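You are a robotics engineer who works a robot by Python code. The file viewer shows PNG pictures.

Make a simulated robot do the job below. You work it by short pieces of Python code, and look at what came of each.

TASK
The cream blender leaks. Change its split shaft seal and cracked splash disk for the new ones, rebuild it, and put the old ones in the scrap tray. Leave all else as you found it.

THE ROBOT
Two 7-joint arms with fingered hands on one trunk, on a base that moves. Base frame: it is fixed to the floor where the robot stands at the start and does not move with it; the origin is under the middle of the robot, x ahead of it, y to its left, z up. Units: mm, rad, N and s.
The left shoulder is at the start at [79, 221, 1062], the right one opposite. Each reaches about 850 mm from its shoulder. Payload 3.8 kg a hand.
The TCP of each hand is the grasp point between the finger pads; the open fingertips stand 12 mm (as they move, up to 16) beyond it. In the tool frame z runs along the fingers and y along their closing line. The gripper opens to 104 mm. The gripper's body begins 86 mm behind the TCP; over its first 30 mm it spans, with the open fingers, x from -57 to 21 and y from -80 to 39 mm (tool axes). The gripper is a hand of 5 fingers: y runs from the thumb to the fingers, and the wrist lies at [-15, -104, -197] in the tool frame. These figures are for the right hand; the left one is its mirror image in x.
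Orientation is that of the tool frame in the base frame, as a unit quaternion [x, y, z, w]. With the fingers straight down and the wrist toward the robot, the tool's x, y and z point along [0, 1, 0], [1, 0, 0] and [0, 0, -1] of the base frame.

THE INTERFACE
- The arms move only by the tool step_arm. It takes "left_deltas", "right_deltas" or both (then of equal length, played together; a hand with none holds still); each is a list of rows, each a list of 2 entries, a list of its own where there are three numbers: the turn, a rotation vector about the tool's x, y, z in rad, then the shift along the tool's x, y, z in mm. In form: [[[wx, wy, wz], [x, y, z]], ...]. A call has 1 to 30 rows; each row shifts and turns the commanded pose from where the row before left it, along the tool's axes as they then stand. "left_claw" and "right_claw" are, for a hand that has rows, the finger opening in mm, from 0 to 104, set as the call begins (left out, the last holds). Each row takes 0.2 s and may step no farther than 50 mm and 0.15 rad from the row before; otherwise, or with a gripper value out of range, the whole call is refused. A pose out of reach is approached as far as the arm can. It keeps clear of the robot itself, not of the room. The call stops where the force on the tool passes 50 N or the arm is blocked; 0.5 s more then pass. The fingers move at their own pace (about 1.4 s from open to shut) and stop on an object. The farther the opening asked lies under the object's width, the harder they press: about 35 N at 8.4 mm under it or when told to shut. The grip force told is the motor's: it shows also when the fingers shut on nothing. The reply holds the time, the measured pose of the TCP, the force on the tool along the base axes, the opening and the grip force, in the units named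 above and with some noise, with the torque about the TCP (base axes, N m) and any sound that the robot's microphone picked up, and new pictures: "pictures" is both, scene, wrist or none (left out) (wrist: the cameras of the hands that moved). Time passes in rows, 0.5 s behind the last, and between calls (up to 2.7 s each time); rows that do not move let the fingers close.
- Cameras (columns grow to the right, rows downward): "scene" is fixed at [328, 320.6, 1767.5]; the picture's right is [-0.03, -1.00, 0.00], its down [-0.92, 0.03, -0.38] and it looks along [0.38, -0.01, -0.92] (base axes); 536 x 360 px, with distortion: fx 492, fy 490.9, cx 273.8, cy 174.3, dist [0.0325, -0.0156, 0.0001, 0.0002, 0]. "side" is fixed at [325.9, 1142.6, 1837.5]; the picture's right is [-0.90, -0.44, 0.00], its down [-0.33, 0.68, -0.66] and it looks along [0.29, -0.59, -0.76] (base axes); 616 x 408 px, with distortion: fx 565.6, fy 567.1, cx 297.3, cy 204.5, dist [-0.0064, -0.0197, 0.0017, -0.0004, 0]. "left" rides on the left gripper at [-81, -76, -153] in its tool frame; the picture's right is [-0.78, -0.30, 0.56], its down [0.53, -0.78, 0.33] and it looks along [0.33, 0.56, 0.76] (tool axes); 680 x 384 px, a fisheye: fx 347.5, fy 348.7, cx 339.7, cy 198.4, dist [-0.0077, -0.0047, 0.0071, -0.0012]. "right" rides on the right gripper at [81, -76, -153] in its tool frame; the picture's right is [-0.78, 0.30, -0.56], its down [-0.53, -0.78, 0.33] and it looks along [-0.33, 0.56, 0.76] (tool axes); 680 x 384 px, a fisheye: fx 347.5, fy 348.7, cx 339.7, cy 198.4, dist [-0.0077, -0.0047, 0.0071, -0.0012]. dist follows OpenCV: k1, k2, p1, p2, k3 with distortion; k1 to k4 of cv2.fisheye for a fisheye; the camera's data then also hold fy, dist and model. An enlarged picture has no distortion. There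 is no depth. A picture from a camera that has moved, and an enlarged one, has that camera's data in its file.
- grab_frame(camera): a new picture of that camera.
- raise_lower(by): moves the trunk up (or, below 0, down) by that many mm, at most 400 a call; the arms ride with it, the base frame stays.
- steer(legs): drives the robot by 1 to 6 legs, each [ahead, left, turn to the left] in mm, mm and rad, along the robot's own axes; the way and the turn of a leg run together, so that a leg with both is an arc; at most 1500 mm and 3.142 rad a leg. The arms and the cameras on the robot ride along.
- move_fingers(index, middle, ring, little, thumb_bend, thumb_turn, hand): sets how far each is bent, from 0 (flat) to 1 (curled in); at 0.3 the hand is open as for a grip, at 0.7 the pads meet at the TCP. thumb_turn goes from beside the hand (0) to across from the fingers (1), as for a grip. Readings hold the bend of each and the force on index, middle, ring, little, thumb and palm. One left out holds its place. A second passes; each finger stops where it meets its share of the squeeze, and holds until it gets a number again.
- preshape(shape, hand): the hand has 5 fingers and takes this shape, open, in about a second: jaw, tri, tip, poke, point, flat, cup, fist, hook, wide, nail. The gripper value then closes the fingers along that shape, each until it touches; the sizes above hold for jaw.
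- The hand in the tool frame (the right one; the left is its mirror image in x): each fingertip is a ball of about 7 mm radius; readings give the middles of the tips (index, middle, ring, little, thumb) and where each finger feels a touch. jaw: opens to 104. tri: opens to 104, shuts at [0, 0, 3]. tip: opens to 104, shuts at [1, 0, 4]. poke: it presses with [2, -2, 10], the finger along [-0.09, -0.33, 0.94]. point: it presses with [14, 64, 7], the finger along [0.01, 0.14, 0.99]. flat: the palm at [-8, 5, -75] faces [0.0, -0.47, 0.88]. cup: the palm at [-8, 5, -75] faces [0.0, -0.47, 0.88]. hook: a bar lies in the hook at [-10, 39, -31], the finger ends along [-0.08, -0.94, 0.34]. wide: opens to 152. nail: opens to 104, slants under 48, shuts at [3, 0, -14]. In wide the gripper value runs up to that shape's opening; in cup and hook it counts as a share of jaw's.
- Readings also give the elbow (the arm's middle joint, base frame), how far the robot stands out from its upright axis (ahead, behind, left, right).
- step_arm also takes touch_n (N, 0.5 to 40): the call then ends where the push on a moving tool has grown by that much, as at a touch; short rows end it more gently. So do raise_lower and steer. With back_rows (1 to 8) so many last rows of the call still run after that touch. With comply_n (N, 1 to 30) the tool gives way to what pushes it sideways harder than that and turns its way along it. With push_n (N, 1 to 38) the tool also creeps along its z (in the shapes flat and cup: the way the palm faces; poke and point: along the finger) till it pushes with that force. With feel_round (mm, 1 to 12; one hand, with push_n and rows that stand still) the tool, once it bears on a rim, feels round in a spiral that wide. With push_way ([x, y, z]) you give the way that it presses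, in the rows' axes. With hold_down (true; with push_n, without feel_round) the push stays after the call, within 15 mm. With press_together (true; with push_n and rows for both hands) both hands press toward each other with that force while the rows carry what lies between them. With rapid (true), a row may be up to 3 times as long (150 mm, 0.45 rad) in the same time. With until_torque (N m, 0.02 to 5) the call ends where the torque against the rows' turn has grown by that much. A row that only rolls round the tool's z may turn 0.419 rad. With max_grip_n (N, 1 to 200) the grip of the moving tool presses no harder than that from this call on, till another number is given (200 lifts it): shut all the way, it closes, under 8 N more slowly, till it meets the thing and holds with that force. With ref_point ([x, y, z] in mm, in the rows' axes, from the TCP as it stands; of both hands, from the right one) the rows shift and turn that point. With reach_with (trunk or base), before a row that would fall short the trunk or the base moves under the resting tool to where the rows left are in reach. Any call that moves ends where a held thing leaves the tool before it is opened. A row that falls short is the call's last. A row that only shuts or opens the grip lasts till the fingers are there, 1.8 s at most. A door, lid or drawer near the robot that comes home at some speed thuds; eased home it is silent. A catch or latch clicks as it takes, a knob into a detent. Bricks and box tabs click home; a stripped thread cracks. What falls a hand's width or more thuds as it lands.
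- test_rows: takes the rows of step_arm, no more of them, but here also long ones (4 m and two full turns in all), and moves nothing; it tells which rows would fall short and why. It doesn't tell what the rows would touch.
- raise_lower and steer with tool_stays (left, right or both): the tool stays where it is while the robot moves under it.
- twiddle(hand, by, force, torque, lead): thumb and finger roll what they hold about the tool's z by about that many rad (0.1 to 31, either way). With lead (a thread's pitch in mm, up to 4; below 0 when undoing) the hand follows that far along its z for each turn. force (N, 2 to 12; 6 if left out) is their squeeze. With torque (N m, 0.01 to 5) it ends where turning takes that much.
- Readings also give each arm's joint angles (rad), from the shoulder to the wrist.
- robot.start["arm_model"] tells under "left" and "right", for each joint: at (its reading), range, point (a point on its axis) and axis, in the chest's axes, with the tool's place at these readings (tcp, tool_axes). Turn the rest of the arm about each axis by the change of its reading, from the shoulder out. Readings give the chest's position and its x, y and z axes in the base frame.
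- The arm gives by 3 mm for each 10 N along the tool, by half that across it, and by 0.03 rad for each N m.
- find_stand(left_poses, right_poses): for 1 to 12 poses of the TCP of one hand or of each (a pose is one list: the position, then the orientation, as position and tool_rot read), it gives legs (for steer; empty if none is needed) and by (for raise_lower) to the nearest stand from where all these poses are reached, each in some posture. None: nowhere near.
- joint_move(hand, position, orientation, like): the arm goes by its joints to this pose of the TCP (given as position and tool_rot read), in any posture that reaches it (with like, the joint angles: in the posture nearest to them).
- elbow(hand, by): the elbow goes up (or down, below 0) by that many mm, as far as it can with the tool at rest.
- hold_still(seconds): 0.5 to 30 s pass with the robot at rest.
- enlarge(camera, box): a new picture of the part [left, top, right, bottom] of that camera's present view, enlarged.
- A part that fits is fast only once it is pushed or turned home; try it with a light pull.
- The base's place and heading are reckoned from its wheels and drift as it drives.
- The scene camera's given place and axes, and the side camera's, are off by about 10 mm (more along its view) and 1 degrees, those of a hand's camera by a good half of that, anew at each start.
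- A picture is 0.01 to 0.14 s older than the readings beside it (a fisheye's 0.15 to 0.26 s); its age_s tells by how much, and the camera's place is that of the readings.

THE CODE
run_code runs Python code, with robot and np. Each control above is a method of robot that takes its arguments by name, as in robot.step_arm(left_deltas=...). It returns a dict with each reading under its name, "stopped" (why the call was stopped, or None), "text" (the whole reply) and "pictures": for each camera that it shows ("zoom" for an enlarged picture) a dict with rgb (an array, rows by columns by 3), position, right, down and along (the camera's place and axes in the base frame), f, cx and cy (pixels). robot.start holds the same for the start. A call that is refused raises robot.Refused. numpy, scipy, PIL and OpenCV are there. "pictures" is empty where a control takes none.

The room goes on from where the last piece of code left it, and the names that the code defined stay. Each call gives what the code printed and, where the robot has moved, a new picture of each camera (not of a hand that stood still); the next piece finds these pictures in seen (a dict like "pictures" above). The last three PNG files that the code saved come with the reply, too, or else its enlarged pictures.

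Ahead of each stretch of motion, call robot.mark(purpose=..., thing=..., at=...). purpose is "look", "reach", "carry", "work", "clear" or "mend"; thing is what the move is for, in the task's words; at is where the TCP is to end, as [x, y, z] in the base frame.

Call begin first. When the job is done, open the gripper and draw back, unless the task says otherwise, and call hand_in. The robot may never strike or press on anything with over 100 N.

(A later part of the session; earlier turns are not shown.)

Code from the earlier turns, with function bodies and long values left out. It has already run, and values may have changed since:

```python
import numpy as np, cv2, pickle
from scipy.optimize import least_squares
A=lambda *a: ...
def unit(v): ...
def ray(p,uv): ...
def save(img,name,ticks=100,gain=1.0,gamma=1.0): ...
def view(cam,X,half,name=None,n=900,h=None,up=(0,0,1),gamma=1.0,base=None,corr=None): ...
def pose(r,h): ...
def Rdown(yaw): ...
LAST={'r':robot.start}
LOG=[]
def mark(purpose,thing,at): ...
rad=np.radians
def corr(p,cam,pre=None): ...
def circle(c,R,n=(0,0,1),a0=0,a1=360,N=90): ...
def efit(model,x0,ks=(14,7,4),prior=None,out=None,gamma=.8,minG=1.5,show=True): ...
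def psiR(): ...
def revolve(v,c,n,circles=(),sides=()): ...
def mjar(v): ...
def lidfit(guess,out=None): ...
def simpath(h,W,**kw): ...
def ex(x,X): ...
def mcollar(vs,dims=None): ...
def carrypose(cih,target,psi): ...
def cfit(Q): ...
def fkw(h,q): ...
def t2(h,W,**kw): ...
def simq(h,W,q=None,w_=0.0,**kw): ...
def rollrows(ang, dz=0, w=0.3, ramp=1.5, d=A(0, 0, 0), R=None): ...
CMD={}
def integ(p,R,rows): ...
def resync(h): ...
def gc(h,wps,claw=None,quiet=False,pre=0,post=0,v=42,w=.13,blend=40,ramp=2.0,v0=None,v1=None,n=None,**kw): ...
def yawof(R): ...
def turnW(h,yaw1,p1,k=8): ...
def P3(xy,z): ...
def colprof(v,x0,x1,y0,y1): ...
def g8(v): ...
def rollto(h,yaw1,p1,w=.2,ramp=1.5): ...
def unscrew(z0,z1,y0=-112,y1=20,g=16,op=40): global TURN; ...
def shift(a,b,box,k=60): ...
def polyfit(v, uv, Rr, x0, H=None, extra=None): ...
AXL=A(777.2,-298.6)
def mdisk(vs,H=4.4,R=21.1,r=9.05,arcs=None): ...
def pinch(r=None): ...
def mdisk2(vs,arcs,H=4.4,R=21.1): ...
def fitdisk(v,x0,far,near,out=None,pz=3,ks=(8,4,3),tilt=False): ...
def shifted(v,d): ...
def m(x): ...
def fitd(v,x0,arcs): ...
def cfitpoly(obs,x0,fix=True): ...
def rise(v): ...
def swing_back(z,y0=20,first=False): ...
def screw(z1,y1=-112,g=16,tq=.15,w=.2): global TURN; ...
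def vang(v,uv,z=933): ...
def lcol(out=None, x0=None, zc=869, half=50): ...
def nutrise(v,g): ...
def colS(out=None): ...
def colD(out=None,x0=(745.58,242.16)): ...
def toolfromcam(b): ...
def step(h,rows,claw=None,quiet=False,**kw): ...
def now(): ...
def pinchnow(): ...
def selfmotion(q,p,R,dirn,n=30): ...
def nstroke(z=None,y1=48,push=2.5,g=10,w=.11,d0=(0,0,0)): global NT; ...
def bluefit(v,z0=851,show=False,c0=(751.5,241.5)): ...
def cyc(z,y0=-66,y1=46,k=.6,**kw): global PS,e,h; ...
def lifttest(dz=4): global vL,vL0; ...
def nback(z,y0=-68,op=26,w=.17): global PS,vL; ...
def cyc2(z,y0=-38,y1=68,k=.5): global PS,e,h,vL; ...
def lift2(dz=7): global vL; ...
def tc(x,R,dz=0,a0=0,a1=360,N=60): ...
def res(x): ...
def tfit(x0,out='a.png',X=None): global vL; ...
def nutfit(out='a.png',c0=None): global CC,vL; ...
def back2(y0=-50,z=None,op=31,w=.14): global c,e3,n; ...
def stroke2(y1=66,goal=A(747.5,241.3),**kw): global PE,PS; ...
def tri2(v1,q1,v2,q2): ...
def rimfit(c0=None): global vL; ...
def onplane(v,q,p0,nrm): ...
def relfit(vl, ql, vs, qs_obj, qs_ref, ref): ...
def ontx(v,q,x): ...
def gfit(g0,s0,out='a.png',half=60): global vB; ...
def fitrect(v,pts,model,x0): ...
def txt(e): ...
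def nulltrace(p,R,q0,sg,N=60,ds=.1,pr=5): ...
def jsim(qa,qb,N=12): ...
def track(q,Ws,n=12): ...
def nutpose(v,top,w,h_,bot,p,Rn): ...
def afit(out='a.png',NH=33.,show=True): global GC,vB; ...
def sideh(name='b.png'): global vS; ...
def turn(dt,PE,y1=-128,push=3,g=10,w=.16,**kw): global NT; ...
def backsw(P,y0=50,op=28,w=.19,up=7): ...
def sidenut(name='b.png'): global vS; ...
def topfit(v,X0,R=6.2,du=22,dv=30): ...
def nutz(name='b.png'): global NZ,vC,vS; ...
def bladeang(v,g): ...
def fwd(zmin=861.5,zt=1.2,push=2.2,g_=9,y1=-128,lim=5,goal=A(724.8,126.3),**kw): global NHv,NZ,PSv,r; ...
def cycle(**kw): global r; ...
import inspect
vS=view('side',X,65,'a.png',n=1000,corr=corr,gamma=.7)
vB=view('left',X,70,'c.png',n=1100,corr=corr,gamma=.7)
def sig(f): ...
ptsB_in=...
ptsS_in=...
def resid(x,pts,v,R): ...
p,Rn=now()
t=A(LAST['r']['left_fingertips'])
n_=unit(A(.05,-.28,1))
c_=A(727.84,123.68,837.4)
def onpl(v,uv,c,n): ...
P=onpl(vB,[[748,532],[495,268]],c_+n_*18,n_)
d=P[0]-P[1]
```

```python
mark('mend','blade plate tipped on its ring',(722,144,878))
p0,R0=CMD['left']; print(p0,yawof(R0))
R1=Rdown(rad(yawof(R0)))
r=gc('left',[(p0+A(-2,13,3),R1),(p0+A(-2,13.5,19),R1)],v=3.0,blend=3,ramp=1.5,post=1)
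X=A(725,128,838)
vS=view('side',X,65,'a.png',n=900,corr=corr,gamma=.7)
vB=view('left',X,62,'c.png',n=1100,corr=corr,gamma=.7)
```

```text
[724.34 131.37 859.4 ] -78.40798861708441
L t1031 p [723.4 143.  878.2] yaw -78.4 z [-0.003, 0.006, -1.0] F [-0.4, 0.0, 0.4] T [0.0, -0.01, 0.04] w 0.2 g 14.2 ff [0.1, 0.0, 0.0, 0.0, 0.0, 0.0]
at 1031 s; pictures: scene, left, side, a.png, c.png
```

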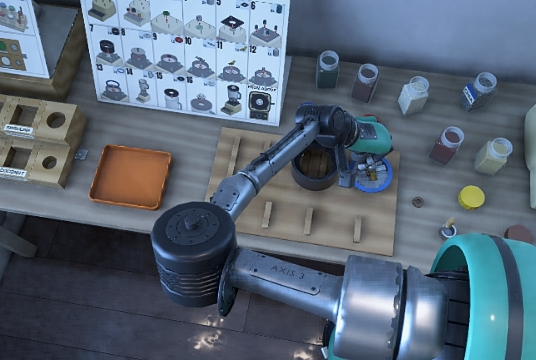

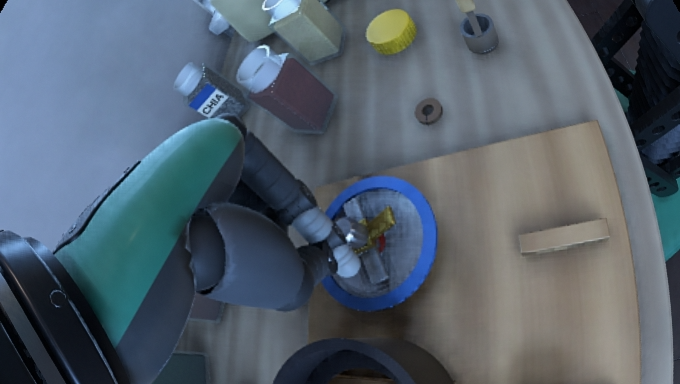

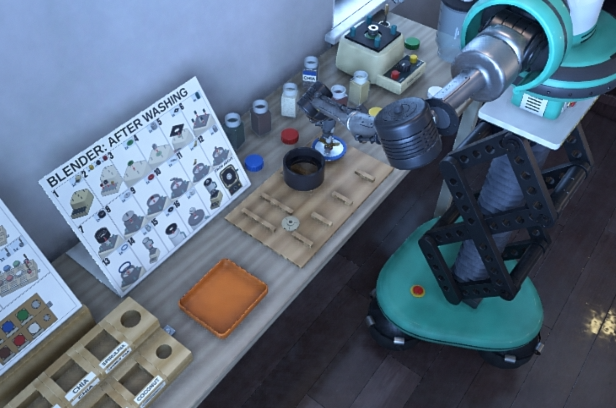

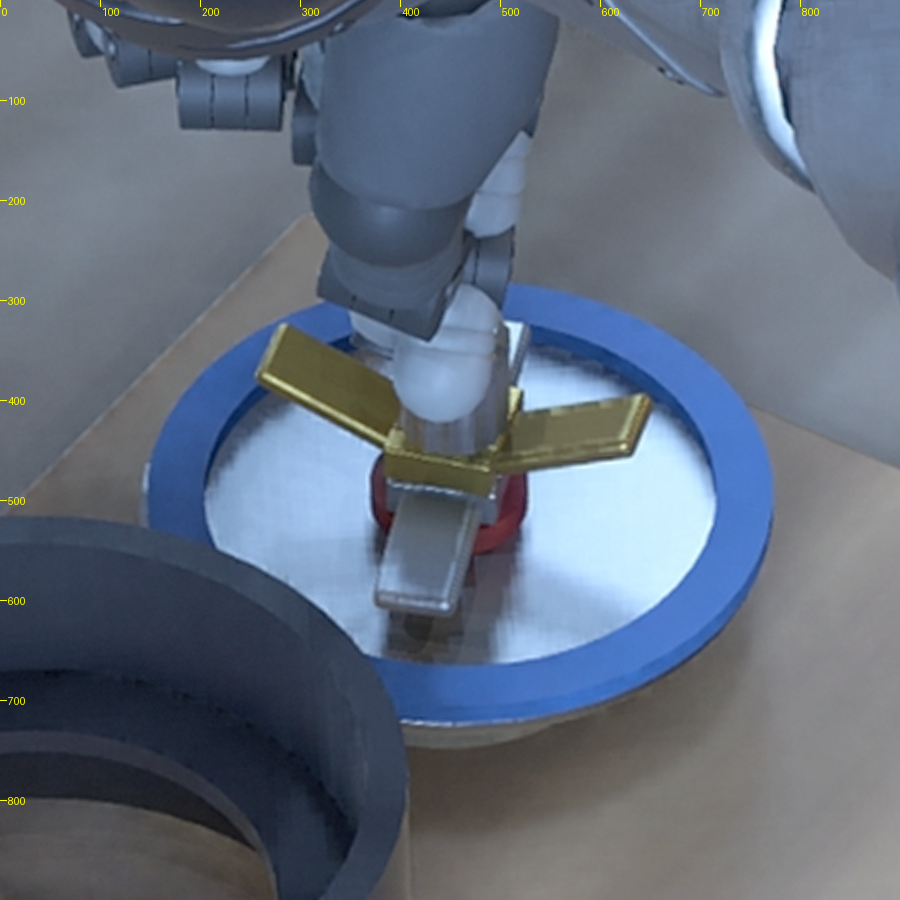

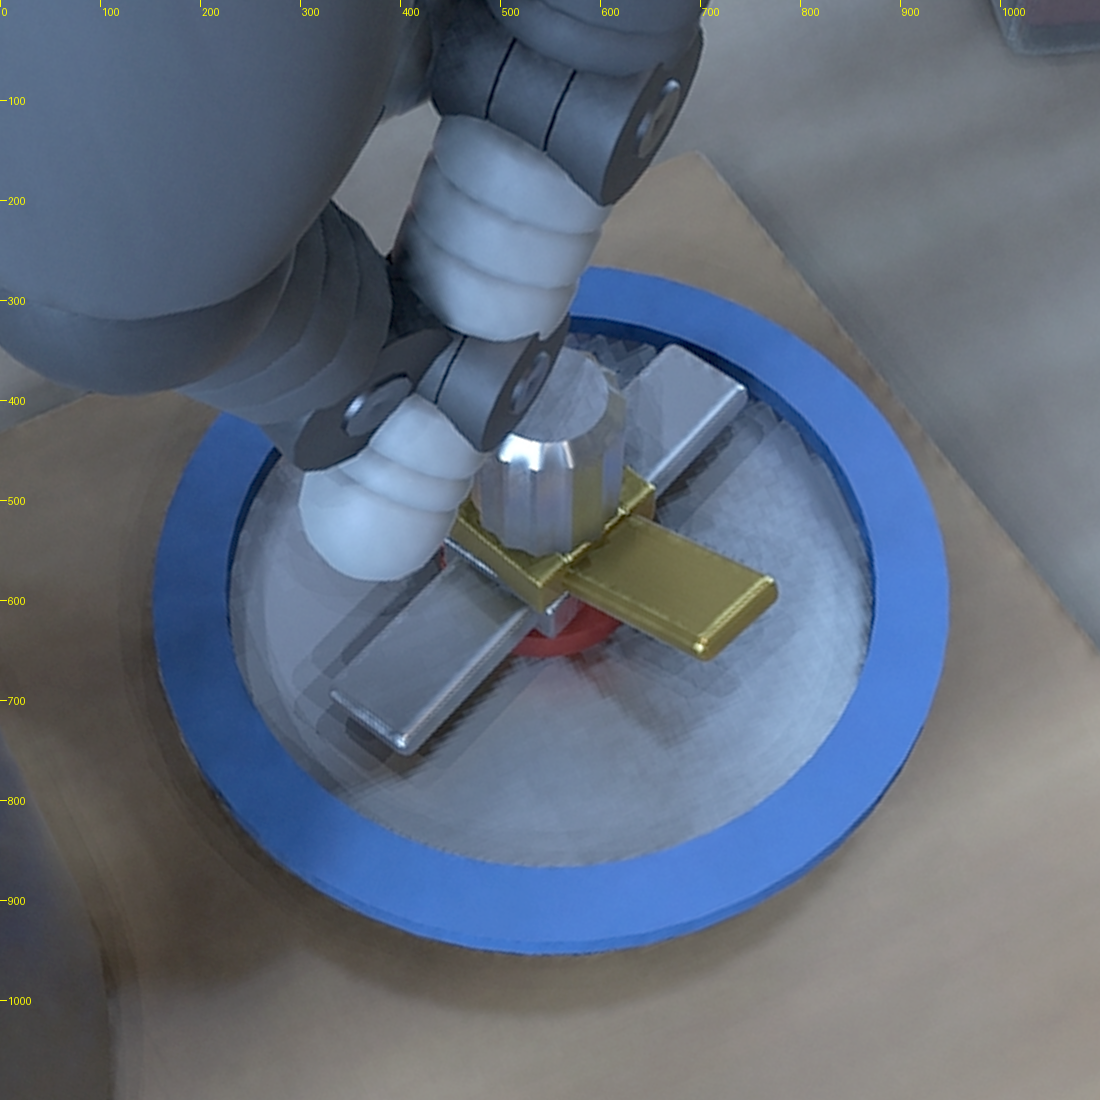

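```python
GC=A(725.5,128,832)
g,n,e=afit(NH=31.5,out='a.png'); print(bladeang(vB,g))
try: gfit(g[:2],g[:2]+A(.7,.6),out='b.png')
except Exception as e: print(e)
for i,r_ in enumerate(LOG):
    r_=r_ if isinstance(r_,dict) else r_[0]
    if 200<r_['time_s']<420: print(i,r_['time_s'],r_['left_position'],round(yawof(pose('left',r_)[1])) if 0 else '',r_['left_wrist_force'],r_['left_torque'],r_['left_gripper_width'],r_['left_gripper_force'],r_.get('left_shape'),(r_['stopped'] or '')[:90])
```

```text
gasket [725.48 127.47 833.27] nut [726.62 126.88 864.77] h~33.1 nut-pinch [  4.63 -22.26 -16.28] tool [ 0.06 22.74] q2.5 CMD [722.34 144.87 878.4 ]
10.050886219899326
gasket [725.88 127.25] plate [726.47 126.86] off [-0.59  0.39] 0.7044360080641932 146.3884239074196
83 203.7 [775.9, -299.5, 928.7]  [-0.1, 0.0, 0.2] [0.02, -0.01, 0.0] 39.5 0.0 tri 
84 208.0 [774.8, -300.6, 930.4]  [1.4, -3.2, -4.0] [-0.03, -0.03, 0.0] 20.2 16.4 tri 
85 212.5 [776.1, -299.2, 929.0]  [-0.4, -0.8, -0.5] [0.01, 0.01, -0.02] 38.5 0.0 tri 
86 216.5 [776.0, -300.0, 931.5]  [0.8, -4.3, -1.7] [-0.01, 0.02, -0.06] 22.0 16.1 tri 
87 220.9 [775.9, -296.6, 929.1]  [0.0, 0.7, -0.1] [-0.03, 0.02, 0.01] 39.8 0.0 tri 
88 225.3 [776.0, -300.0, 931.4]  [1.2, -6.9, -4.9] [-0.08, 0.02, -0.03] 21.8 15.9 tri 
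89 229.7 [775.4, -298.5, 930.2]  [0.4, -0.3, 0.1] [0.03, -0.02, 0.01] 39.0 0.1 tri 
90 233.6 [776.4, -301.3, 932.1]  [0.3, -2.1, -5.0] [0.01, -0.03, -0.01] 20.2 15.8 tri 
91 237.9 [776.3, -300.5, 930.2]  [0.3, 1.0, 0.0] [-0.02, 0.02, -0.01] 40.0 0.1 tri 
92 242.2 [777.1, -297.6, 932.2]  [-2.0, -0.7, -4.1] [-0.03, 0.04, -0.04] 20.4 16.4 tri 
93 246.8 [776.2, -299.0, 930.9]  [-0.3, 0.8, -1.1] [0.02, 0.0, -0.01] 39.8 0.1 tri 
94 250.7 [777.7, -298.9, 932.7]  [-2.6, 0.8, -3.6] [-0.01, 0.03, -0.05] 20.1 16.3 tri 
95 255.7 [776.4, -301.0, 930.8]  [-0.5, 0.4, 0.6] [-0.02, -0.01, 0.01] 38.3 0.2 tri 
96 259.8 [776.2, -299.0, 934.2]  [0.3, 0.9, -6.5] [-0.02, 0.03, -0.03] 20.4 16.1 tri 
97 263.4 [778.5, -298.2, 933.5]  [0.6, -0.1, -0.1] [0.0, -0.02, 0.0] 44.2 0.1 tri 
98 264.3 [778.0, -298.4, 933.4]  [1.1, 0.3, -0.9] [0.02, -0.02, 0.02] 93.9 0.0 tip 
99 266.7 [776.3, -298.6, 928.9]  [-0.4, 0.0, 0.4] [0.01, 0.02, 0.0] 33.2 0.2 tip 
100 306.8 [773.8, -301.0, 933.7]  [-0.3, 1.1, -0.7] [0.0, 0.01, 0.04] 24.2 7.1 tip it has come off its thread and is still held
101 310.8 [786.5, -254.2, 929.4]  [0.5, 0.0, 0.3] [0.0, 0.03, 0.03] 26.4 8.9 tip 
102 312.4 [786.8, -256.1, 923.8]  [0.2, -0.3, 0.2] [-0.02, 0.0, 0.02] 27.2 9.0 tip stopped in row 5 (left hand): the force on the tool changed by as much as was asked; the c
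103 314.2 [786.8, -255.2, 924.6]  [0.4, 0.2, -0.6] [0.01, -0.02, 0.0] 36.1 0.0 tip 
104 317.2 [777.0, -297.4, 957.2]  [0.7, -0.7, 0.0] [0.0, -0.01, 0.03] 36.5 0.2 tip 
105 318.1 [777.1, -297.5, 957.4]  [0.0, -0.4, 0.5] [-0.02, -0.01, -0.01] 101.8 0.0 nail 
106 321.9 [778.0, -297.8, 922.0]  [-0.2, -0.2, 0.1] [-0.03, -0.01, 0.01] 26.1 0.0 nail 
107 324.3 [778.5, -297.6, 904.5]  [0.9, -0.3, 1.9] [-0.02, 0.03, 0.02] 26.1 0.0 nail stopped in row 10 (left hand): the force on the tool changed by as much as was asked; the 
108 325.4 [779.2, -296.6, 903.4]  [-0.2, -0.4, 0.5] [0.02, 0.05, -0.03] 15.6 8.8 nail stopped in row 1 (left hand): the held thing left the tool; the commanded pose is now the 
109 326.7 [779.3, -297.7, 903.2]  [-0.8, 1.2, 4.3] [-0.04, -0.06, 0.06] 13.8 5.2 nail 
110 328.4 [777.9, -296.4, 931.4]  [-0.2, -0.8, 0.0] [-0.01, 0.03, 0.0] 13.6 4.7 nail 
111 333.6 [703.8, 391.5, 826.6]  [-0.5, 1.0, 0.1] [0.0, -0.01, 0.02] 13.3 5.3 nail 
112 335.9 [708.3, 388.4, 810.2]  [-0.7, 0.6, -0.4] [0.0, 0.02, -0.01] 12.3 4.8 nail 
113 337.5 [706.2, 388.7, 806.5]  [0.9, 1.2, -0.4] [-0.02, 0.0, -0.01] 13.0 3.6 nail stopped in row 6 (left hand): the force on the tool changed by as much as was asked; the c
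114 338.9 [706.8, 387.5, 807.8]  [-0.3, 0.7, -1.0] [0.02, -0.01, 0.01] 25.3 0.0 nail 
115 341.8 [666.2, 414.0, 825.5]  [-0.1, 0.0, -0.2] [0.02, 0.0, 0.0] 25.3 0.1 nail 
116 344.3 [665.4, 417.6, 815.6]  [0.3, 0.3, 2.5] [0.01, -0.02, 0.01] 24.5 0.0 nail stopped in row 10 (left hand): the force on the tool changed by as much as was asked; the 
117 346.3 [664.9, 417.1, 816.1]  [-0.1, -0.5, 3.1] [-0.04, -0.02, -0.01] 11.3 4.8 nail 
118 347.8 [665.1, 416.9, 846.8]  [0.2, 0.1, 0.3] [0.02, 0.0, -0.01] 10.5 5.4 nail 
119 351.2 [733.2, 136.7, 969.9]  [-0.6, -0.3, -0.2] [0.04, -0.04, -0.02] 0.0 0.1 nail stopped in row 11 (left hand): the held thing left the tool; the commanded pose is now the
120 354.2 [592.5, 134.5, 820.4]  [-0.1, -0.2, -0.5] [-0.01, 0.01, -0.01] 48.4 0.0 nail 
121 356.4 [593.9, 134.2, 803.0]  [0.6, 1.1, 1.2] [-0.01, 0.02, 0.02] 48.0 0.0 nail stopped in row 9 (left hand): the force on the tool changed by as much as was asked; the c
122 357.4 [593.8, 133.9, 802.6]  [-0.2, -0.1, 4.3] [0.04, 0.04, -0.02] 47.0 0.1 nail 
123 358.6 [594.2, 133.9, 802.2]  [-0.5, -0.3, 3.2] [-0.02, 0.01, -0.03] 34.3 5.0 nail 
124 359.7 [592.9, 134.5, 818.3]  [0.7, 0.5, -0.4] [0.0, 0.01, 0.02] 32.9 4.5 nail 
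125 361.7 [593.1, 134.5, 818.0]  [0.1, -0.5, -0.9] [0.02, 0.0, 0.01] 32.9 5.1 nail 
126 366.8 [778.9, -297.8, 925.0]  [-0.1, -0.1, 0.8] [0.01, -0.03, -0.03] 32.9 5.3 nail 
127 368.9 [777.7, -299.7, 913.9]  [0.0, 0.4, -0.2] [0.01, 0.0, 0.02] 31.9 4.6 nail stopped in row 8 (left hand): the force on the tool changed by as much as was asked; the c
128 371.9 [779.5, -297.3, 905.9]  [-0.3, 0.7, 2.0] [0.02, 0.01, 0.05] 32.6 4.9 nail stopped in row 11 (left hand): the force on the tool changed by as much as was asked; the 
129 373.4 [778.7, -298.2, 906.1]  [0.7, 0.1, 0.1] [0.01, -0.01, 0.03] 42.0 0.1 nail 
130 376.2 [786.8, -258.1, 963.4]  [0.1, 0.0, -1.1] [-0.01, 0.06, -0.01] 42.0 0.1 nail 
131 377.1 [786.7, -258.3, 963.4]  [-1.0, -0.5, 0.0] [0.03, 0.01, 0.01] 98.4 0.1 tri 
132 380.3 [785.0, -257.1, 928.1]  [0.6, 0.5, -0.8] [-0.03, 0.03, 0.03] 42.8 0.1 tri 
133 381.7 [785.1, -257.0, 928.2]  [0.5, 0.2, -0.1] [-0.02, -0.01, -0.02] 24.2 12.4 tri 
134 386.0 [778.4, -302.1, 940.8]  [-0.4, 0.2, -0.5] [0.01, 0.01, 0.01] 22.3 14.4 tri 
135 388.8 [776.4, -300.3, 933.6]  [0.2, 0.0, 1.3] [0.0, 0.01, -0.03] 22.6 14.2 tri stopped in row 11 (left hand): the force on the tool changed by as much as was asked; the 
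136 393.4 [775.3, -298.9, 931.2]  [-0.7, 1.2, 3.4] [0.0, 0.04, 0.03] 22.6 13.9 tri 
137 398.6 [776.8, -299.8, 930.9]  [0.5, -1.0, -0.3] [-0.01, 0.0, -0.02] 41.1 0.0 tri 
138 403.1 [778.4, -299.0, 928.0]  [-0.5, 0.2, -0.3] [0.0, -0.01, 0.02] 23.3 15.7 tri 
139 407.0 [778.0, -300.4, 930.9]  [-0.3, 0.2, -0.5] [0.0, -0.03, 0.01] 39.8 0.1 tri 
140 411.3 [775.7, -300.6, 930.0]  [-2.9, -2.9, 0.1] [-0.05, 0.03, 0.01] 19.8 16.6 tri 
141 415.3 [778.4, -299.5, 929.6]  [0.5, 0.6, 0.6] [0.01, -0.01, -0.01] 40.9 0.1 tri 
142 419.5 [776.2, -300.0, 930.4]  [-4.2, -1.1, -0.1] [-0.03, 0.06, 0.04] 22.0 16.0 tri
at 1031 s; pictures: a.png, b.png
```

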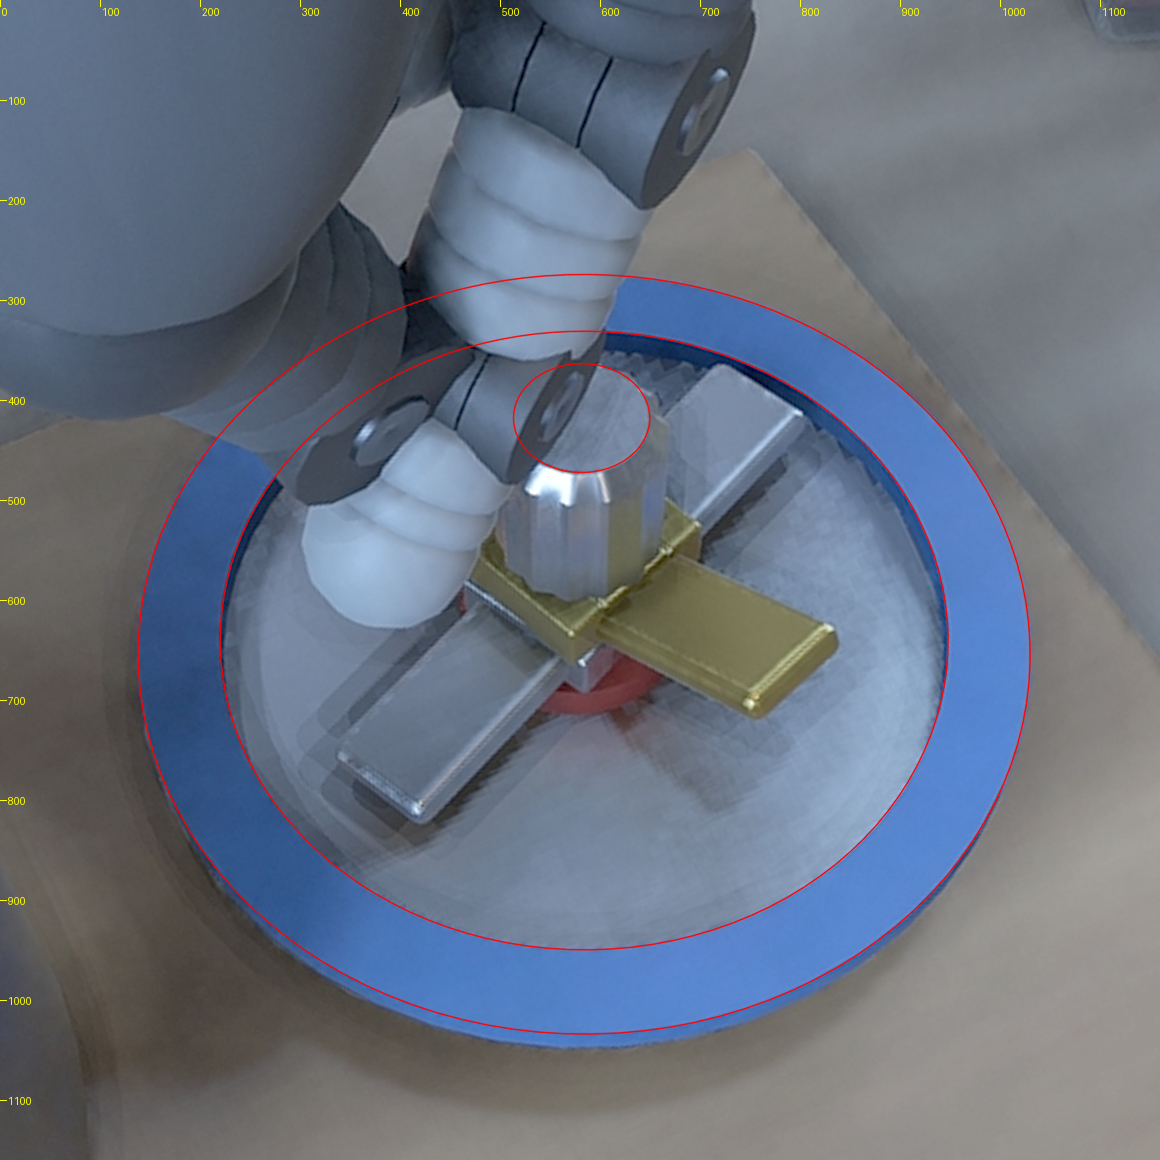

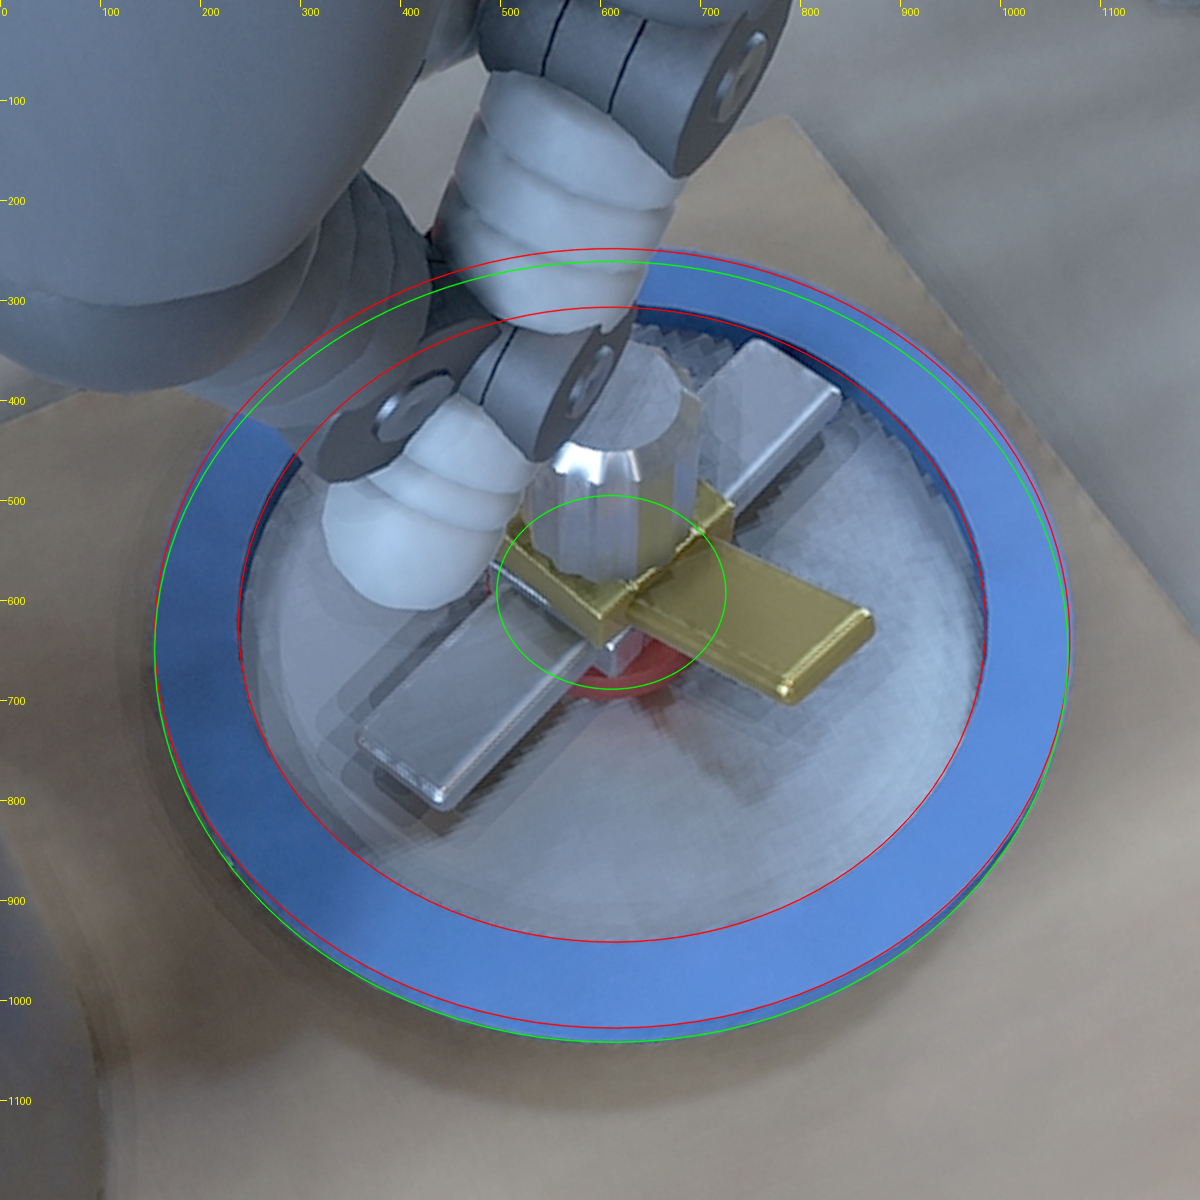

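```python
def yq(q):
    from scipy.spatial.transform import Rotation as Ro
    return yawof(Ro.from_quat(q).as_matrix())
for i,r_ in enumerate(LOG):
    r_=r_ if isinstance(r_,dict) else r_[0]
    if 420<r_['time_s']<640: print(i,r_['time_s'],r_['left_position'],round(yq(r_['left_tool_rot'])),r_['left_wrist_force'],r_['left_torque'],r_['left_gripper_width'],r_['left_gripper_force'],r_.get('left_shape'),(r_['stopped'] or '')[:110])
```

```text
143 423.7 [777.4, -300.3, 928.6] 24 [0.0, 0.1, -0.3] [0.02, -0.04, 0.01] 39.8 0.1 tri 
144 428.1 [775.3, -300.2, 929.2] -115 [-1.9, -2.0, 0.0] [0.01, 0.04, 0.05] 21.6 16.1 tri 
145 432.0 [778.4, -298.6, 929.0] 24 [-0.8, -0.1, -0.2] [0.0, 0.03, -0.02] 41.1 0.2 tri 
146 436.2 [777.9, -300.4, 929.6] -115 [-2.7, -0.1, 1.2] [-0.04, 0.01, 0.04] 24.2 16.2 tri 
147 440.2 [779.4, -298.9, 928.8] 24 [0.6, 0.0, 0.5] [0.01, 0.0, -0.02] 41.0 0.1 tri 
148 444.8 [776.7, -299.3, 927.8] -115 [-2.6, -0.7, 0.0] [-0.01, 0.01, 0.07] 19.2 15.7 tri 
149 448.7 [777.0, -299.3, 929.0] 24 [0.4, 0.5, 0.2] [-0.01, 0.0, -0.02] 40.3 0.0 tri 
150 453.7 [778.3, -299.9, 927.2] -115 [-1.1, 1.0, 2.6] [-0.02, 0.01, 0.04] 21.1 15.6 tri 
151 457.7 [779.4, -299.3, 928.6] 24 [-0.8, 1.0, 0.2] [-0.02, -0.02, 0.02] 40.0 0.0 tri 
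152 461.9 [777.3, -301.1, 927.7] -115 [-4.0, -2.8, 0.4] [-0.01, 0.02, 0.0] 20.5 15.5 tri 
153 466.3 [777.0, -298.1, 927.3] 24 [0.1, 0.1, 0.5] [-0.03, -0.02, 0.0] 39.2 0.0 tri 
154 472.0 [777.0, -299.9, 925.8] -115 [0.4, -2.9, 1.7] [-0.06, 0.02, 0.02] 18.2 24.8 tri 
155 475.8 [777.2, -299.4, 925.8] 24 [-0.5, -0.8, -0.1] [0.01, -0.01, 0.03] 41.0 0.0 tri 
156 482.9 [777.7, -299.7, 925.9] -114 [-2.1, -1.3, 0.1] [-0.02, 0.02, 0.17] 20.3 24.6 tri 
157 485.6 [778.1, -299.6, 926.3] -122 [-2.2, -1.8, 0.3] [-0.12, 0.01, 0.24] 18.1 33.7 tri 
158 488.3 [774.4, -291.1, 975.7] -105 [-0.3, 0.1, 1.3] [0.04, -0.01, 0.01] 43.0 0.1 tri 
159 489.2 [774.2, -290.9, 975.6] -105 [0.1, 0.7, 0.1] [0.02, 0.0, -0.02] 89.8 0.2 tip 
160 494.0 [745.7, 241.5, 904.0] -68 [0.7, -0.1, 1.0] [0.02, 0.04, 0.03] 25.2 0.1 tip 
161 495.7 [746.1, 241.3, 904.3] -68 [0.4, -0.1, -0.3] [-0.02, 0.01, -0.04] 25.2 0.1 tip 
162 497.9 [746.7, 242.2, 880.6] -68 [0.5, 0.1, 0.8] [0.01, 0.02, 0.02] 25.2 0.0 tip 
163 498.7 [745.6, 242.5, 879.3] -68 [0.8, 0.6, -0.1] [0.04, 0.06, 0.01] 19.5 14.2 tip 
164 499.6 [745.5, 242.3, 879.6] -68 [0.5, -0.2, 0.8] [-0.02, -0.01, -0.01] 19.3 14.4 tip 
165 503.0 [746.5, 241.9, 878.3] -20 [-0.8, 1.8, 5.0] [-0.02, -0.01, -0.04] 17.7 14.3 tip 
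166 505.8 [746.1, 241.6, 878.2] 46 [0.6, 0.2, 3.6] [0.02, -0.02, 0.0] 17.2 14.1 tip 
167 509.5 [747.0, 243.5, 879.7] -68 [-0.3, 0.1, 0.3] [0.0, -0.01, 0.0] 21.8 0.0 tip 
168 510.6 [746.9, 239.1, 881.2] -68 [-0.5, 1.1, -0.3] [-0.03, 0.0, -0.02] 21.8 0.0 tip 
169 515.3 [746.4, 241.9, 878.7] 48 [-1.2, -0.4, 2.7] [0.01, -0.05, -0.01] 8.2 9.7 tip 
170 519.1 [748.8, 239.8, 879.8] -68 [0.3, -0.5, -0.1] [-0.01, 0.01, -0.01] 26.3 0.1 tip 
171 524.5 [748.0, 241.7, 878.3] 48 [-0.8, -0.7, 2.8] [-0.01, -0.04, 0.0] 10.0 10.1 tip 
172 528.5 [744.3, 237.8, 880.1] -68 [-0.3, -0.1, -0.8] [0.02, 0.05, -0.02] 26.6 0.1 tip 
173 529.5 [747.9, 241.5, 882.2] -68 [0.4, -0.2, 0.0] [0.01, 0.03, 0.02] 26.6 0.0 tip 
174 534.8 [746.8, 241.6, 880.1] 48 [-0.8, 0.6, 2.4] [-0.04, -0.03, -0.03] 12.6 9.7 tip 
175 538.8 [748.5, 240.2, 877.6] -68 [-1.7, 0.5, 0.6] [0.04, 0.05, 0.0] 28.5 0.1 tip 
176 544.0 [746.1, 241.2, 877.4] 48 [0.5, 1.2, 3.2] [0.01, -0.05, -0.04] 12.5 10.1 tip 
177 547.9 [747.9, 241.1, 878.9] -68 [1.2, -0.2, -0.1] [0.02, -0.02, 0.01] 27.3 0.0 tip 
178 553.5 [745.8, 242.7, 877.3] 48 [-1.5, 0.4, 2.3] [0.01, 0.01, 0.0] 10.3 10.2 tip 
179 557.7 [748.0, 239.4, 881.0] -68 [-1.1, 0.1, -0.1] [-0.01, -0.01, -0.01] 28.3 0.1 tip 
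180 558.4 [753.0, 240.3, 881.3] -68 [-0.5, 0.2, -0.2] [0.02, -0.01, -0.02] 28.3 0.1 tip 
181 563.2 [751.9, 242.4, 878.3] 48 [-0.1, 0.7, 2.8] [0.01, 0.02, -0.04] 14.8 9.4 tip 
182 565.2 [750.1, 241.6, 882.5] 48 [0.9, -0.1, 0.2] [0.0, -0.01, 0.02] 30.7 0.0 tip 
183 567.3 [749.4, 241.2, 884.5] 48 [0.0, -0.7, -0.8] [0.04, 0.0, 0.02] 30.4 0.2 tip 
184 571.1 [751.8, 240.2, 882.3] -68 [-0.1, 0.5, 0.9] [0.02, 0.0, 0.03] 26.9 0.0 tip 
185 571.6 [753.6, 237.8, 881.7] -68 [-0.2, 0.0, -0.8] [-0.02, -0.01, 0.0] 25.5 0.1 tip 
186 577.3 [749.0, 241.7, 879.6] 48 [0.8, 0.8, 3.0] [0.0, 0.02, -0.01] 10.9 9.5 tip 
187 581.6 [752.8, 240.6, 882.8] -68 [-0.2, -0.3, -1.3] [0.0, 0.02, -0.03] 25.5 0.0 tip 
188 586.1 [748.9, 241.5, 879.5] 46 [-0.6, 0.2, 3.8] [0.01, -0.04, 0.03] 8.9 10.4 tip 
189 590.1 [750.9, 242.0, 884.0] -66 [-1.2, 0.7, 1.4] [-0.04, 0.02, 0.01] 27.1 0.0 tip 
190 594.3 [749.2, 241.5, 881.0] 46 [0.4, -0.8, 3.0] [0.01, -0.01, -0.04] 15.3 10.1 tip 
191 598.3 [752.5, 239.1, 883.8] -66 [0.6, 0.0, 1.5] [0.03, 0.02, 0.02] 27.1 0.0 tip 
192 602.6 [750.5, 242.3, 880.8] 48 [-0.6, 1.3, 4.3] [0.05, -0.01, -0.02] 12.2 9.7 tip 
193 604.2 [750.2, 240.8, 883.9] 48 [0.3, 0.1, -0.8] [-0.01, 0.0, 0.03] 10.9 10.8 tip 
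194 605.3 [750.5, 243.1, 887.2] 48 [0.8, 0.2, -2.6] [0.01, -0.02, -0.02] 10.8 9.9 tip 
195 606.0 [750.5, 242.3, 882.8] 48 [0.4, 0.6, -1.7] [-0.01, -0.02, 0.0] 10.8 9.7 tip 
196 610.5 [750.9, 240.1, 886.3] -38 [0.3, -0.1, -0.1] [0.0, 0.02, -0.02] 25.9 0.1 tip 
197 614.5 [748.2, 240.1, 881.2] 68 [-0.8, -0.3, 2.6] [0.04, 0.0, -0.03] 11.5 10.6 tip 
198 618.8 [749.5, 240.0, 885.5] -38 [-0.2, 0.1, -0.3] [0.02, 0.04, 0.0] 25.9 0.1 tip 
199 622.7 [746.7, 239.4, 881.2] 68 [-0.5, -0.7, 3.3] [-0.04, 0.03, -0.04] 11.7 10.0 tip 
200 627.1 [748.9, 238.5, 887.3] -38 [0.1, -0.1, -0.7] [0.03, 0.01, -0.03] 26.3 0.0 tip 
201 630.8 [747.3, 239.5, 884.1] 68 [-0.8, -0.4, 2.6] [-0.03, 0.01, -0.03] 11.8 9.8 tip 
202 632.3 [747.3, 240.0, 890.3] 68 [0.0, 0.5, -2.6] [-0.02, 0.02, -0.02] 12.4 9.3 tip 
203 633.8 [748.7, 240.9, 885.0] 68 [-1.3, 0.2, 0.7] [-0.02, 0.01, 0.01] 12.3 10.2 tip 
204 638.6 [749.6, 237.8, 883.2] -68 [0.7, -0.3, -0.6] [-0.04, -0.01, 0.02] 26.6 0.0 tip
at 1031 s; pictures: none, as the robot has not moved
```

```python
vR=view('right',P3(AXL,925),75,'a.png',n=1100,gamma=.7,corr=corr)
vS=view('side',A(743.8,240.6,850),70,'b.png',n=900,gamma=.6,corr=corr)
z=robot.enlarge(camera='side',box=[85,130,255,300])['pictures']['zoom']; save(z['rgb'],'c.png'); print(z['rgb'].shape)
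```

```text
(411, 616, 3)
at 1031 s; pictures: a.png, b.png, c.png
```

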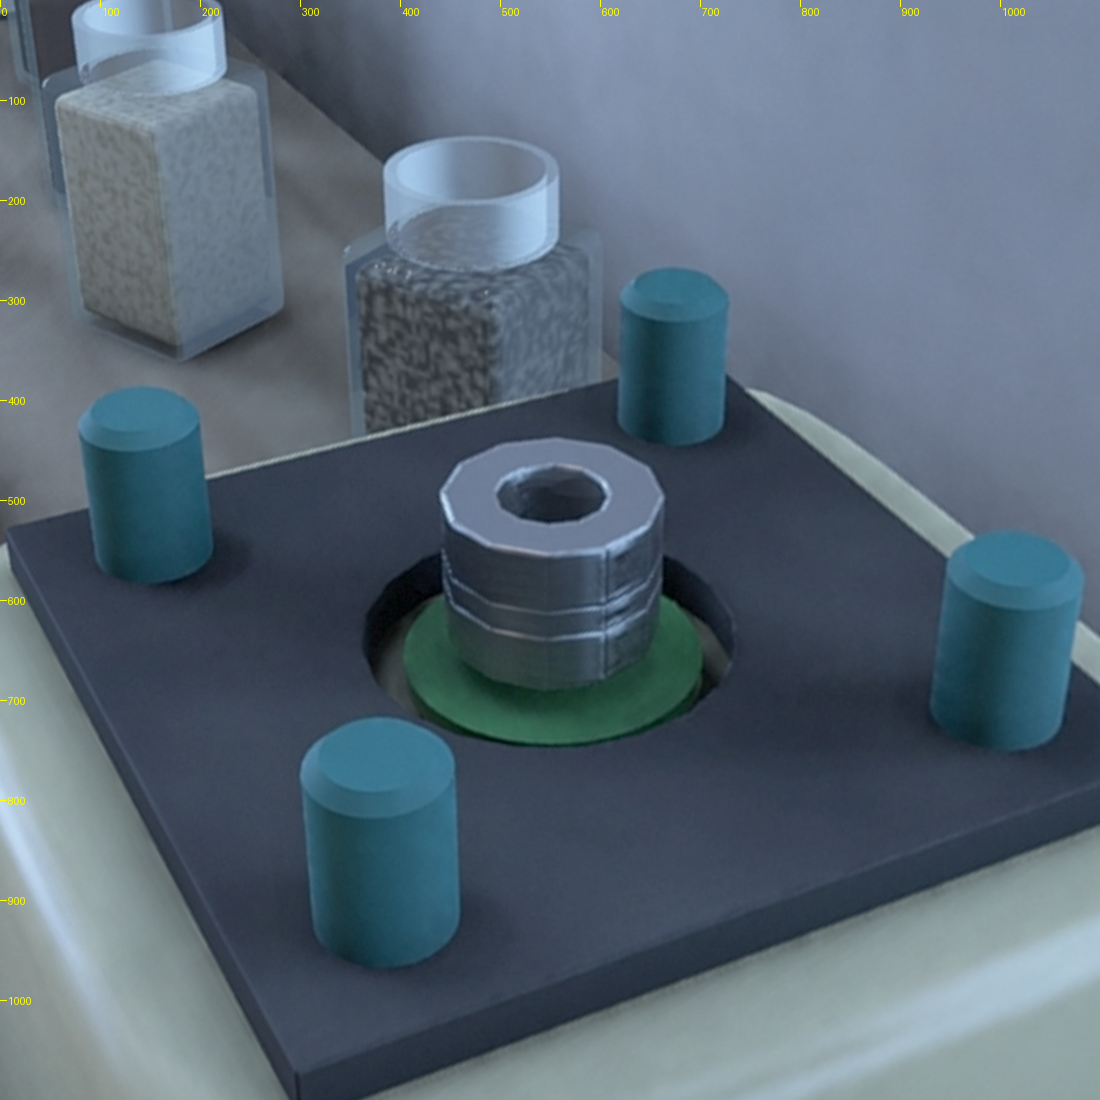

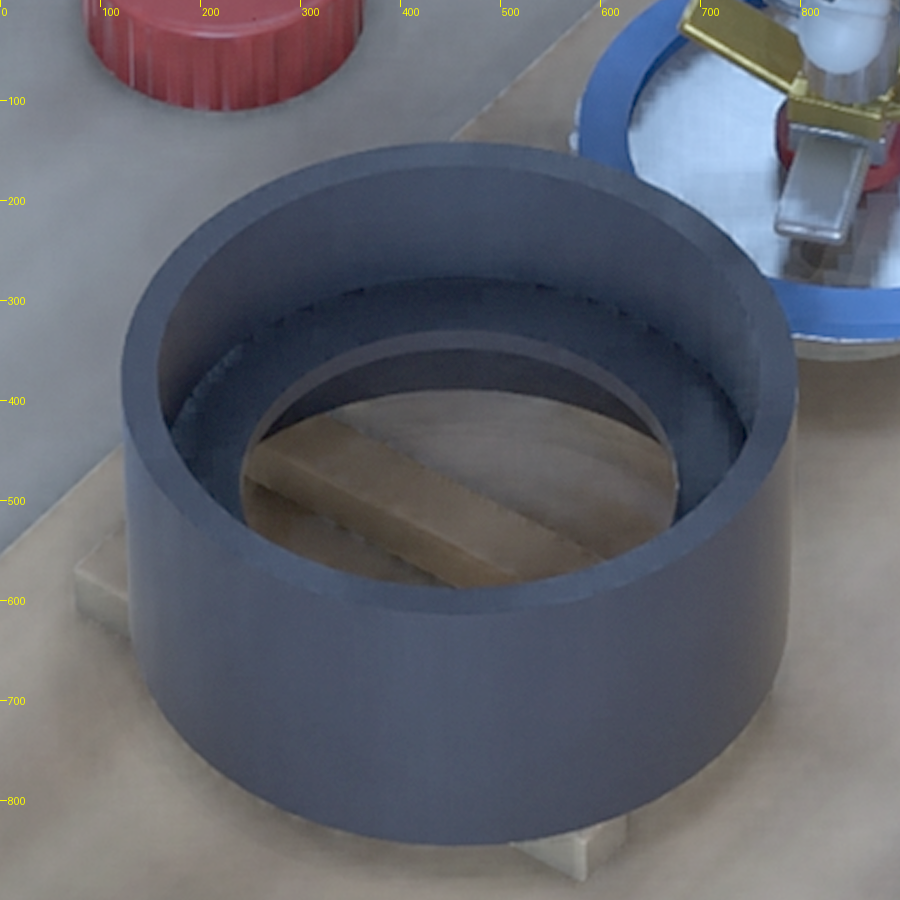

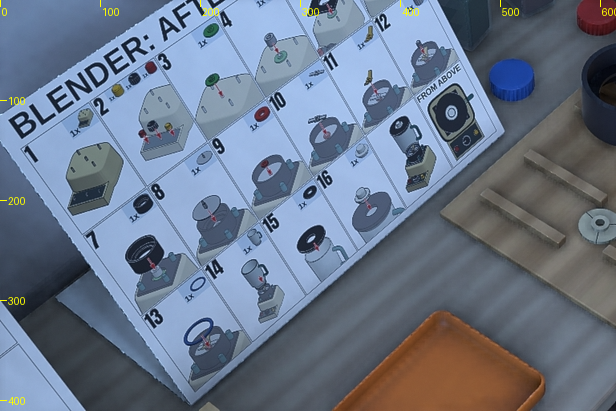

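```python
for i in (160,165,166,156,150,149,126): print(i,LOG[i]['left_position'],round(yq(LOG[i]['left_tool_rot'])),LOG[i]['left_joint angles'],LOG[i]['left_elbow'])
Cc=A(743.8,240.6); Rg=Rdown(rad(-20)); print(Rg)
Pg=Cc-5*Rg[:2,0]; Pb=A(AXL)[:2]-5*Rg[:2,0]
W=[(P3(Pg,897),Rg),(P3(Pg,848),Rg),(P3(Pg,900),Rg),(A(735,100,985),Rg),(P3(Pb,995),Rg),(P3(Pb,941),Rg)]
try:
    print(t2('left',W))
except Exception as e: print('t2',e)
try: print(simq('left',W))
except Exception as e: print('simq',e)
print(colD(out='a.png'))
```

```text
160 [745.7, 241.5, 904.0] -68 [1.11, 1.672, -1.557, 1.822, 2.171, -0.714, -1.208] [445.5, 430.6, 1255.3]
165 [746.5, 241.9, 878.3] -20 [1.88, 1.82, -2.389, 2.08, 0.881, -0.515, 0.497] [400.0, 436.3, 1226.2]
166 [746.1, 241.6, 878.2] 46 [1.927, 1.389, -2.531, 2.162, 0.581, -1.309, 2.164] [514.4, 404.0, 1257.9]
156 [777.7, -299.7, 925.9] -114 [1.292, -0.026, -1.426, 0.721, 1.84, -1.127, -1.183] [631.4, 44.0, 1178.0]
150 [778.3, -299.9, 927.2] -115 [1.281, -0.035, -1.377, 0.71, 1.798, -1.155, -1.187] [628.5, 42.2, 1175.2]
149 [777.0, -299.3, 929.0] 24 [1.283, -0.243, -1.564, 0.929, 0.644, -1.648, 1.871] [603.0, -10.1, 1177.9]
126 [778.9, -297.8, 925.0] -32 [1.005, 0.098, -1.232, 1.377, 0.436, -1.244, 0.883] [610.5, 86.7, 1103.7]
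[[ 0.34  0.94  0.  ]
 [ 0.94 -0.34  0.  ]
 [ 0.    0.   -1.  ]]
(26, 'every row is in reach')
[[ 0.13  1.45 -0.56  1.93  1.86 -0.74 -1.02  0.  ]
 [ 0.12  1.47 -0.56  1.94  1.87 -0.71 -1.    0.  ]
 [ 0.08  1.54 -0.57  1.96  1.89 -0.61 -0.92  0.  ]
 [ 0.05  1.62 -0.59  1.99  1.9  -0.48 -0.81  0.  ]
 [ 0.02  1.7  -0.61  2.02  1.86 -0.36 -0.66  0.  ]
 [-0.03  1.77 -0.61  2.05  1.76 -0.25 -0.42  0.  ]
 [-0.12  1.86 -0.57  2.08  1.45 -0.15  0.03  0.  ]
 [ 0.07  1.83 -0.74  2.1   1.04 -0.2   0.49  0.  ]
 [ 0.27  1.81 -0.93  2.13  0.81 -0.29  0.77  0.  ]
 [ 0.38  1.79 -1.03  2.13  0.65 -0.36  1.    0.  ]
 [ 0.38  1.75 -1.06  2.09  0.6  -0.34  1.02  0.  ]
 [ 0.39  1.82 -0.99  2.19  0.72 -0.4   0.96  0.  ]
 [ 0.41  1.79 -0.92  2.27  0.75 -0.53  0.97  0.  ]
 [ 0.44  1.73 -0.84  2.34  0.79 -0.69  0.98  0.  ]
 [ 0.47  1.62 -0.76  2.39  0.82 -0.87  0.97  0.  ]
 [ 0.51  1.42 -0.71  2.39  0.78 -1.09  0.96  0.  ]
 [ 0.56  1.19 -0.73  2.36  0.7  -1.28  0.94  0.  ]
 [ 0.64  0.99 -0.79  2.3   0.62 -1.41  0.93  0.  ]
 [ 0.71  0.82 -0.86  2.22  0.55 -1.5   0.94  0.  ]
 [ 0.78  0.67 -0.92  2.13  0.49 -1.56  0.95  0.  ]
 [ 0.83  0.53 -0.97  2.03  0.45 -1.6   0.96  0.  ]
 [ 0.89  0.4  -1.02  1.9   0.41 -1.61  0.98  0.  ]
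 [ 0.94  0.27 -1.05  1.77  0.38 -1.6   0.98  0.  ]
 [ 0.99  0.14 -1.08  1.61  0.36 -1.58  0.99  0.  ]
 [ 1.02  0.02 -1.11  1.44  0.33 -1.51  1.    0.  ]
 [ 0.99  0.   -1.14  1.37  0.3  -1.45  1.01  0.  ]
 [ 0.98  0.   -1.15  1.36  0.29 -1.42  1.02  0.  ]]
fit [746.92 243.61] n 59 med 1.31 inl 0.58
({'position': array([ 317.61, 1146.1 , 1841.62]), 'right': array([-0.9 , -0.43,  0.  ]), 'down': array([-0.3 ,  0.63, -0.72]), 'along': array([ 0.31, -0.65, -0.7 ]), 'f': np.float64(11277.53061621884), 'cx': 499.5, 'cy': 499.5, 'w': 1000, 'h': 1000, 'rgb': array([[[ 83,  91, 102],
        [ 83,  91, 101],
        [ 85,  93, 103],
        ...,
        [ 40,  54,  76],
        [ 40,  54,  76],
        [ 41,  55,  77]],

       [[ 84,  92, 103],
        [ 84,  92, 103],
        [ 85,  93, 104],
        ...,
        [ 39,  54,  75],
        [ 40,  54,  76],
        [ 41,  55,  77]],

       [[ 85,  93, 104],
        [ 85,  93, 104],
        [ 85,  94, 104],
        ...,
        [ 39,  53,  75],
        [ 40,  54,  75],
        [ 41,  54,  76]],

       ...,

       [[ 98,  90,  83],
        [ 98,  91,  83],
        [ 98,  91,  83],
        ...,
        [106, 100,  96],
        [106, 100,  96],
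        [106, 101,  97]],

       [[ 98,  90,  83],
        [ 98,  91,  83],
        [ 98,  91,  83],
        ...,
        [105, 100,  96],
        [106, 100,  96],
        [106, 100,  96]],

       [[ 99,  91,  83],
        [ 99,  91,  84],
        [ 98,  91,  83],
        ...,
        [104, 100,  96],
        [105, 100,  96],
        [105, 100,  96]]], shape=(1000, 1000, 3), dtype=uint8), 'src': {'position': array([ 317.61, 1146.1 , 1841.62]), 'right': array([-0.89, -0.45,  0.01]), 'down': array([-0.34,  0.67, -0.66]), 'along': array([ 0.29, -0.59, -0.75]), 'f': 4305.0, 'cx': 271.9, 'cy': 528.2, 'age_s': 0.028, 'rgb': array([[[ 42,  50,  62],
        [ 42,  50,  62],
        [ 43,  51,  63],
        ...,
        [ 97, 107, 121],
        [ 96, 106, 119],
        [ 96, 105, 118]],

       [[ 44,  52,  63],
        [ 43,  51,  63],
        [ 43,  51,  63],
        ...,
        [ 96, 106, 121],
        [ 97, 106, 120],
        [ 98, 106, 121]],

       [[ 45,  54,  65],
        [ 44,  53,  64],
        [ 44,  53,  64],
        ...,
        [ 96, 106, 121],
        [ 96, 105, 120],
        [ 97, 105, 121]],

       ...,

       [[124, 123, 116],
        [124, 122, 116],
        [125, 123, 116],
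        ...,
        [110, 107, 106],
        [110, 106, 106],
        [110, 106, 105]],

       [[126, 123, 117],
        [126, 123, 117],
        [125, 122, 115],
        ...,
        [110, 107, 107],
        [109, 106, 105],
        [109, 105, 105]],

       [[127, 124, 117],
        [127, 123, 116],
        [127, 123, 116],
        ...,
        [110, 108, 108],
        [107, 105, 104],
        [108, 105, 104]]], shape=(411, 616, 3), dtype=uint8)}, 'raw': {'position': array([ 325.9, 1142.6, 1837.5]), 'right': array([-0.9 , -0.44,  0.  ]), 'down': array([-0.33,  0.68, -0.66]), 'along': array([ 0.29, -0.59, -0.76]), 'f': 4305.0, 'cx': 271.9, 'cy': 528.2, 'age_s': 0.028, 'rgb': array([[[ 42,  50,  62],
        [ 42,  50,  62],
        [ 43,  51,  63],
        ...,
        [ 97, 107, 121],
        [ 96, 106, 119],
        [ 96, 105, 118]],

       [[ 44,  52,  63],
        [ 43,  51,  63],
        [ 43,  51,  63],
        ...,
        [ 96, 106, 121],
        [ 97, 106, 120],
        [ 98, 106, 121]],

       [[ 45,  54,  65],
        [ 44,  53,  64],
        [ 44,  53,  64],
        ...,
        [ 96, 106, 121],
        [ 96, 105, 120],
        [ 97, 105, 121]],

       ...,

       [[124, 123, 116],
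        [124, 122, 116],
        [125, 123, 116],
        ...,
        [110, 107, 106],
        [110, 106, 106],
        [110, 106, 105]],

       [[126, 123, 117],
        [126, 123, 117],
        [125, 122, 115],
        ...,
        [110, 107, 107],
        [109, 106, 105],
        [109, 105, 105]],

       [[127, 124, 117],
        [127, 123, 116],
        [127, 123, 116],
        ...,
        [110, 108, 108],
        [107, 105, 104],
        [108, 105, 104]]], shape=(411, 616, 3), dtype=uint8)}, 'g': array([[[116.75, 124.47, 134.55],
        [117.2 , 124.94, 134.77],
        [118.25, 126.02, 135.62],
        ...,
        [ 69.12,  85.94, 108.98],
        [ 69.88,  86.29, 109.41],
        [ 70.47,  86.68, 109.83]],

       [[117.28, 125.  , 135.16],
        [117.58, 125.35, 135.36],
        [118.31, 126.15, 135.99],
        ...,
        [ 68.82,  85.67, 108.55],
        [ 69.71,  86.08, 109.07],
        [ 70.38,  86.44, 109.53]],

       [[117.82, 125.54, 135.76],
        [117.98, 125.76, 135.93],
        [118.38, 126.19, 136.34],
        ...,
        [ 68.6 ,  85.23, 107.91],
        [ 69.41,  85.57, 108.38],
        [ 70.04,  85.81, 108.79]],

       ...,

       [[130.48, 123.47, 116.21],
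        [130.35, 123.58, 116.1 ],
        [130.08, 123.6 , 115.8 ],
        ...,
        [137.65, 132.39, 128.63],
        [137.86, 132.62, 128.86],
        [138.  , 132.85, 129.11]],

       [[130.79, 123.55, 116.31],
        [130.66, 123.72, 116.27],
        [130.27, 123.75, 115.92],
        ...,
        [137.11, 132.25, 128.51],
        [137.47, 132.47, 128.74],
        [137.66, 132.6 , 128.87]],

       [[131.12, 123.74, 116.41],
        [130.92, 123.82, 116.42],
        [130.4 , 123.73, 115.99],
        ...,
        [136.56, 132.17, 128.43],
        [137.06, 132.39, 128.66],
        [137.3 , 132.46, 128.73]]], shape=(1000, 1000, 3))}, array([746.92, 243.61]))
at 1031 s; pictures: scene, side, a.png
```

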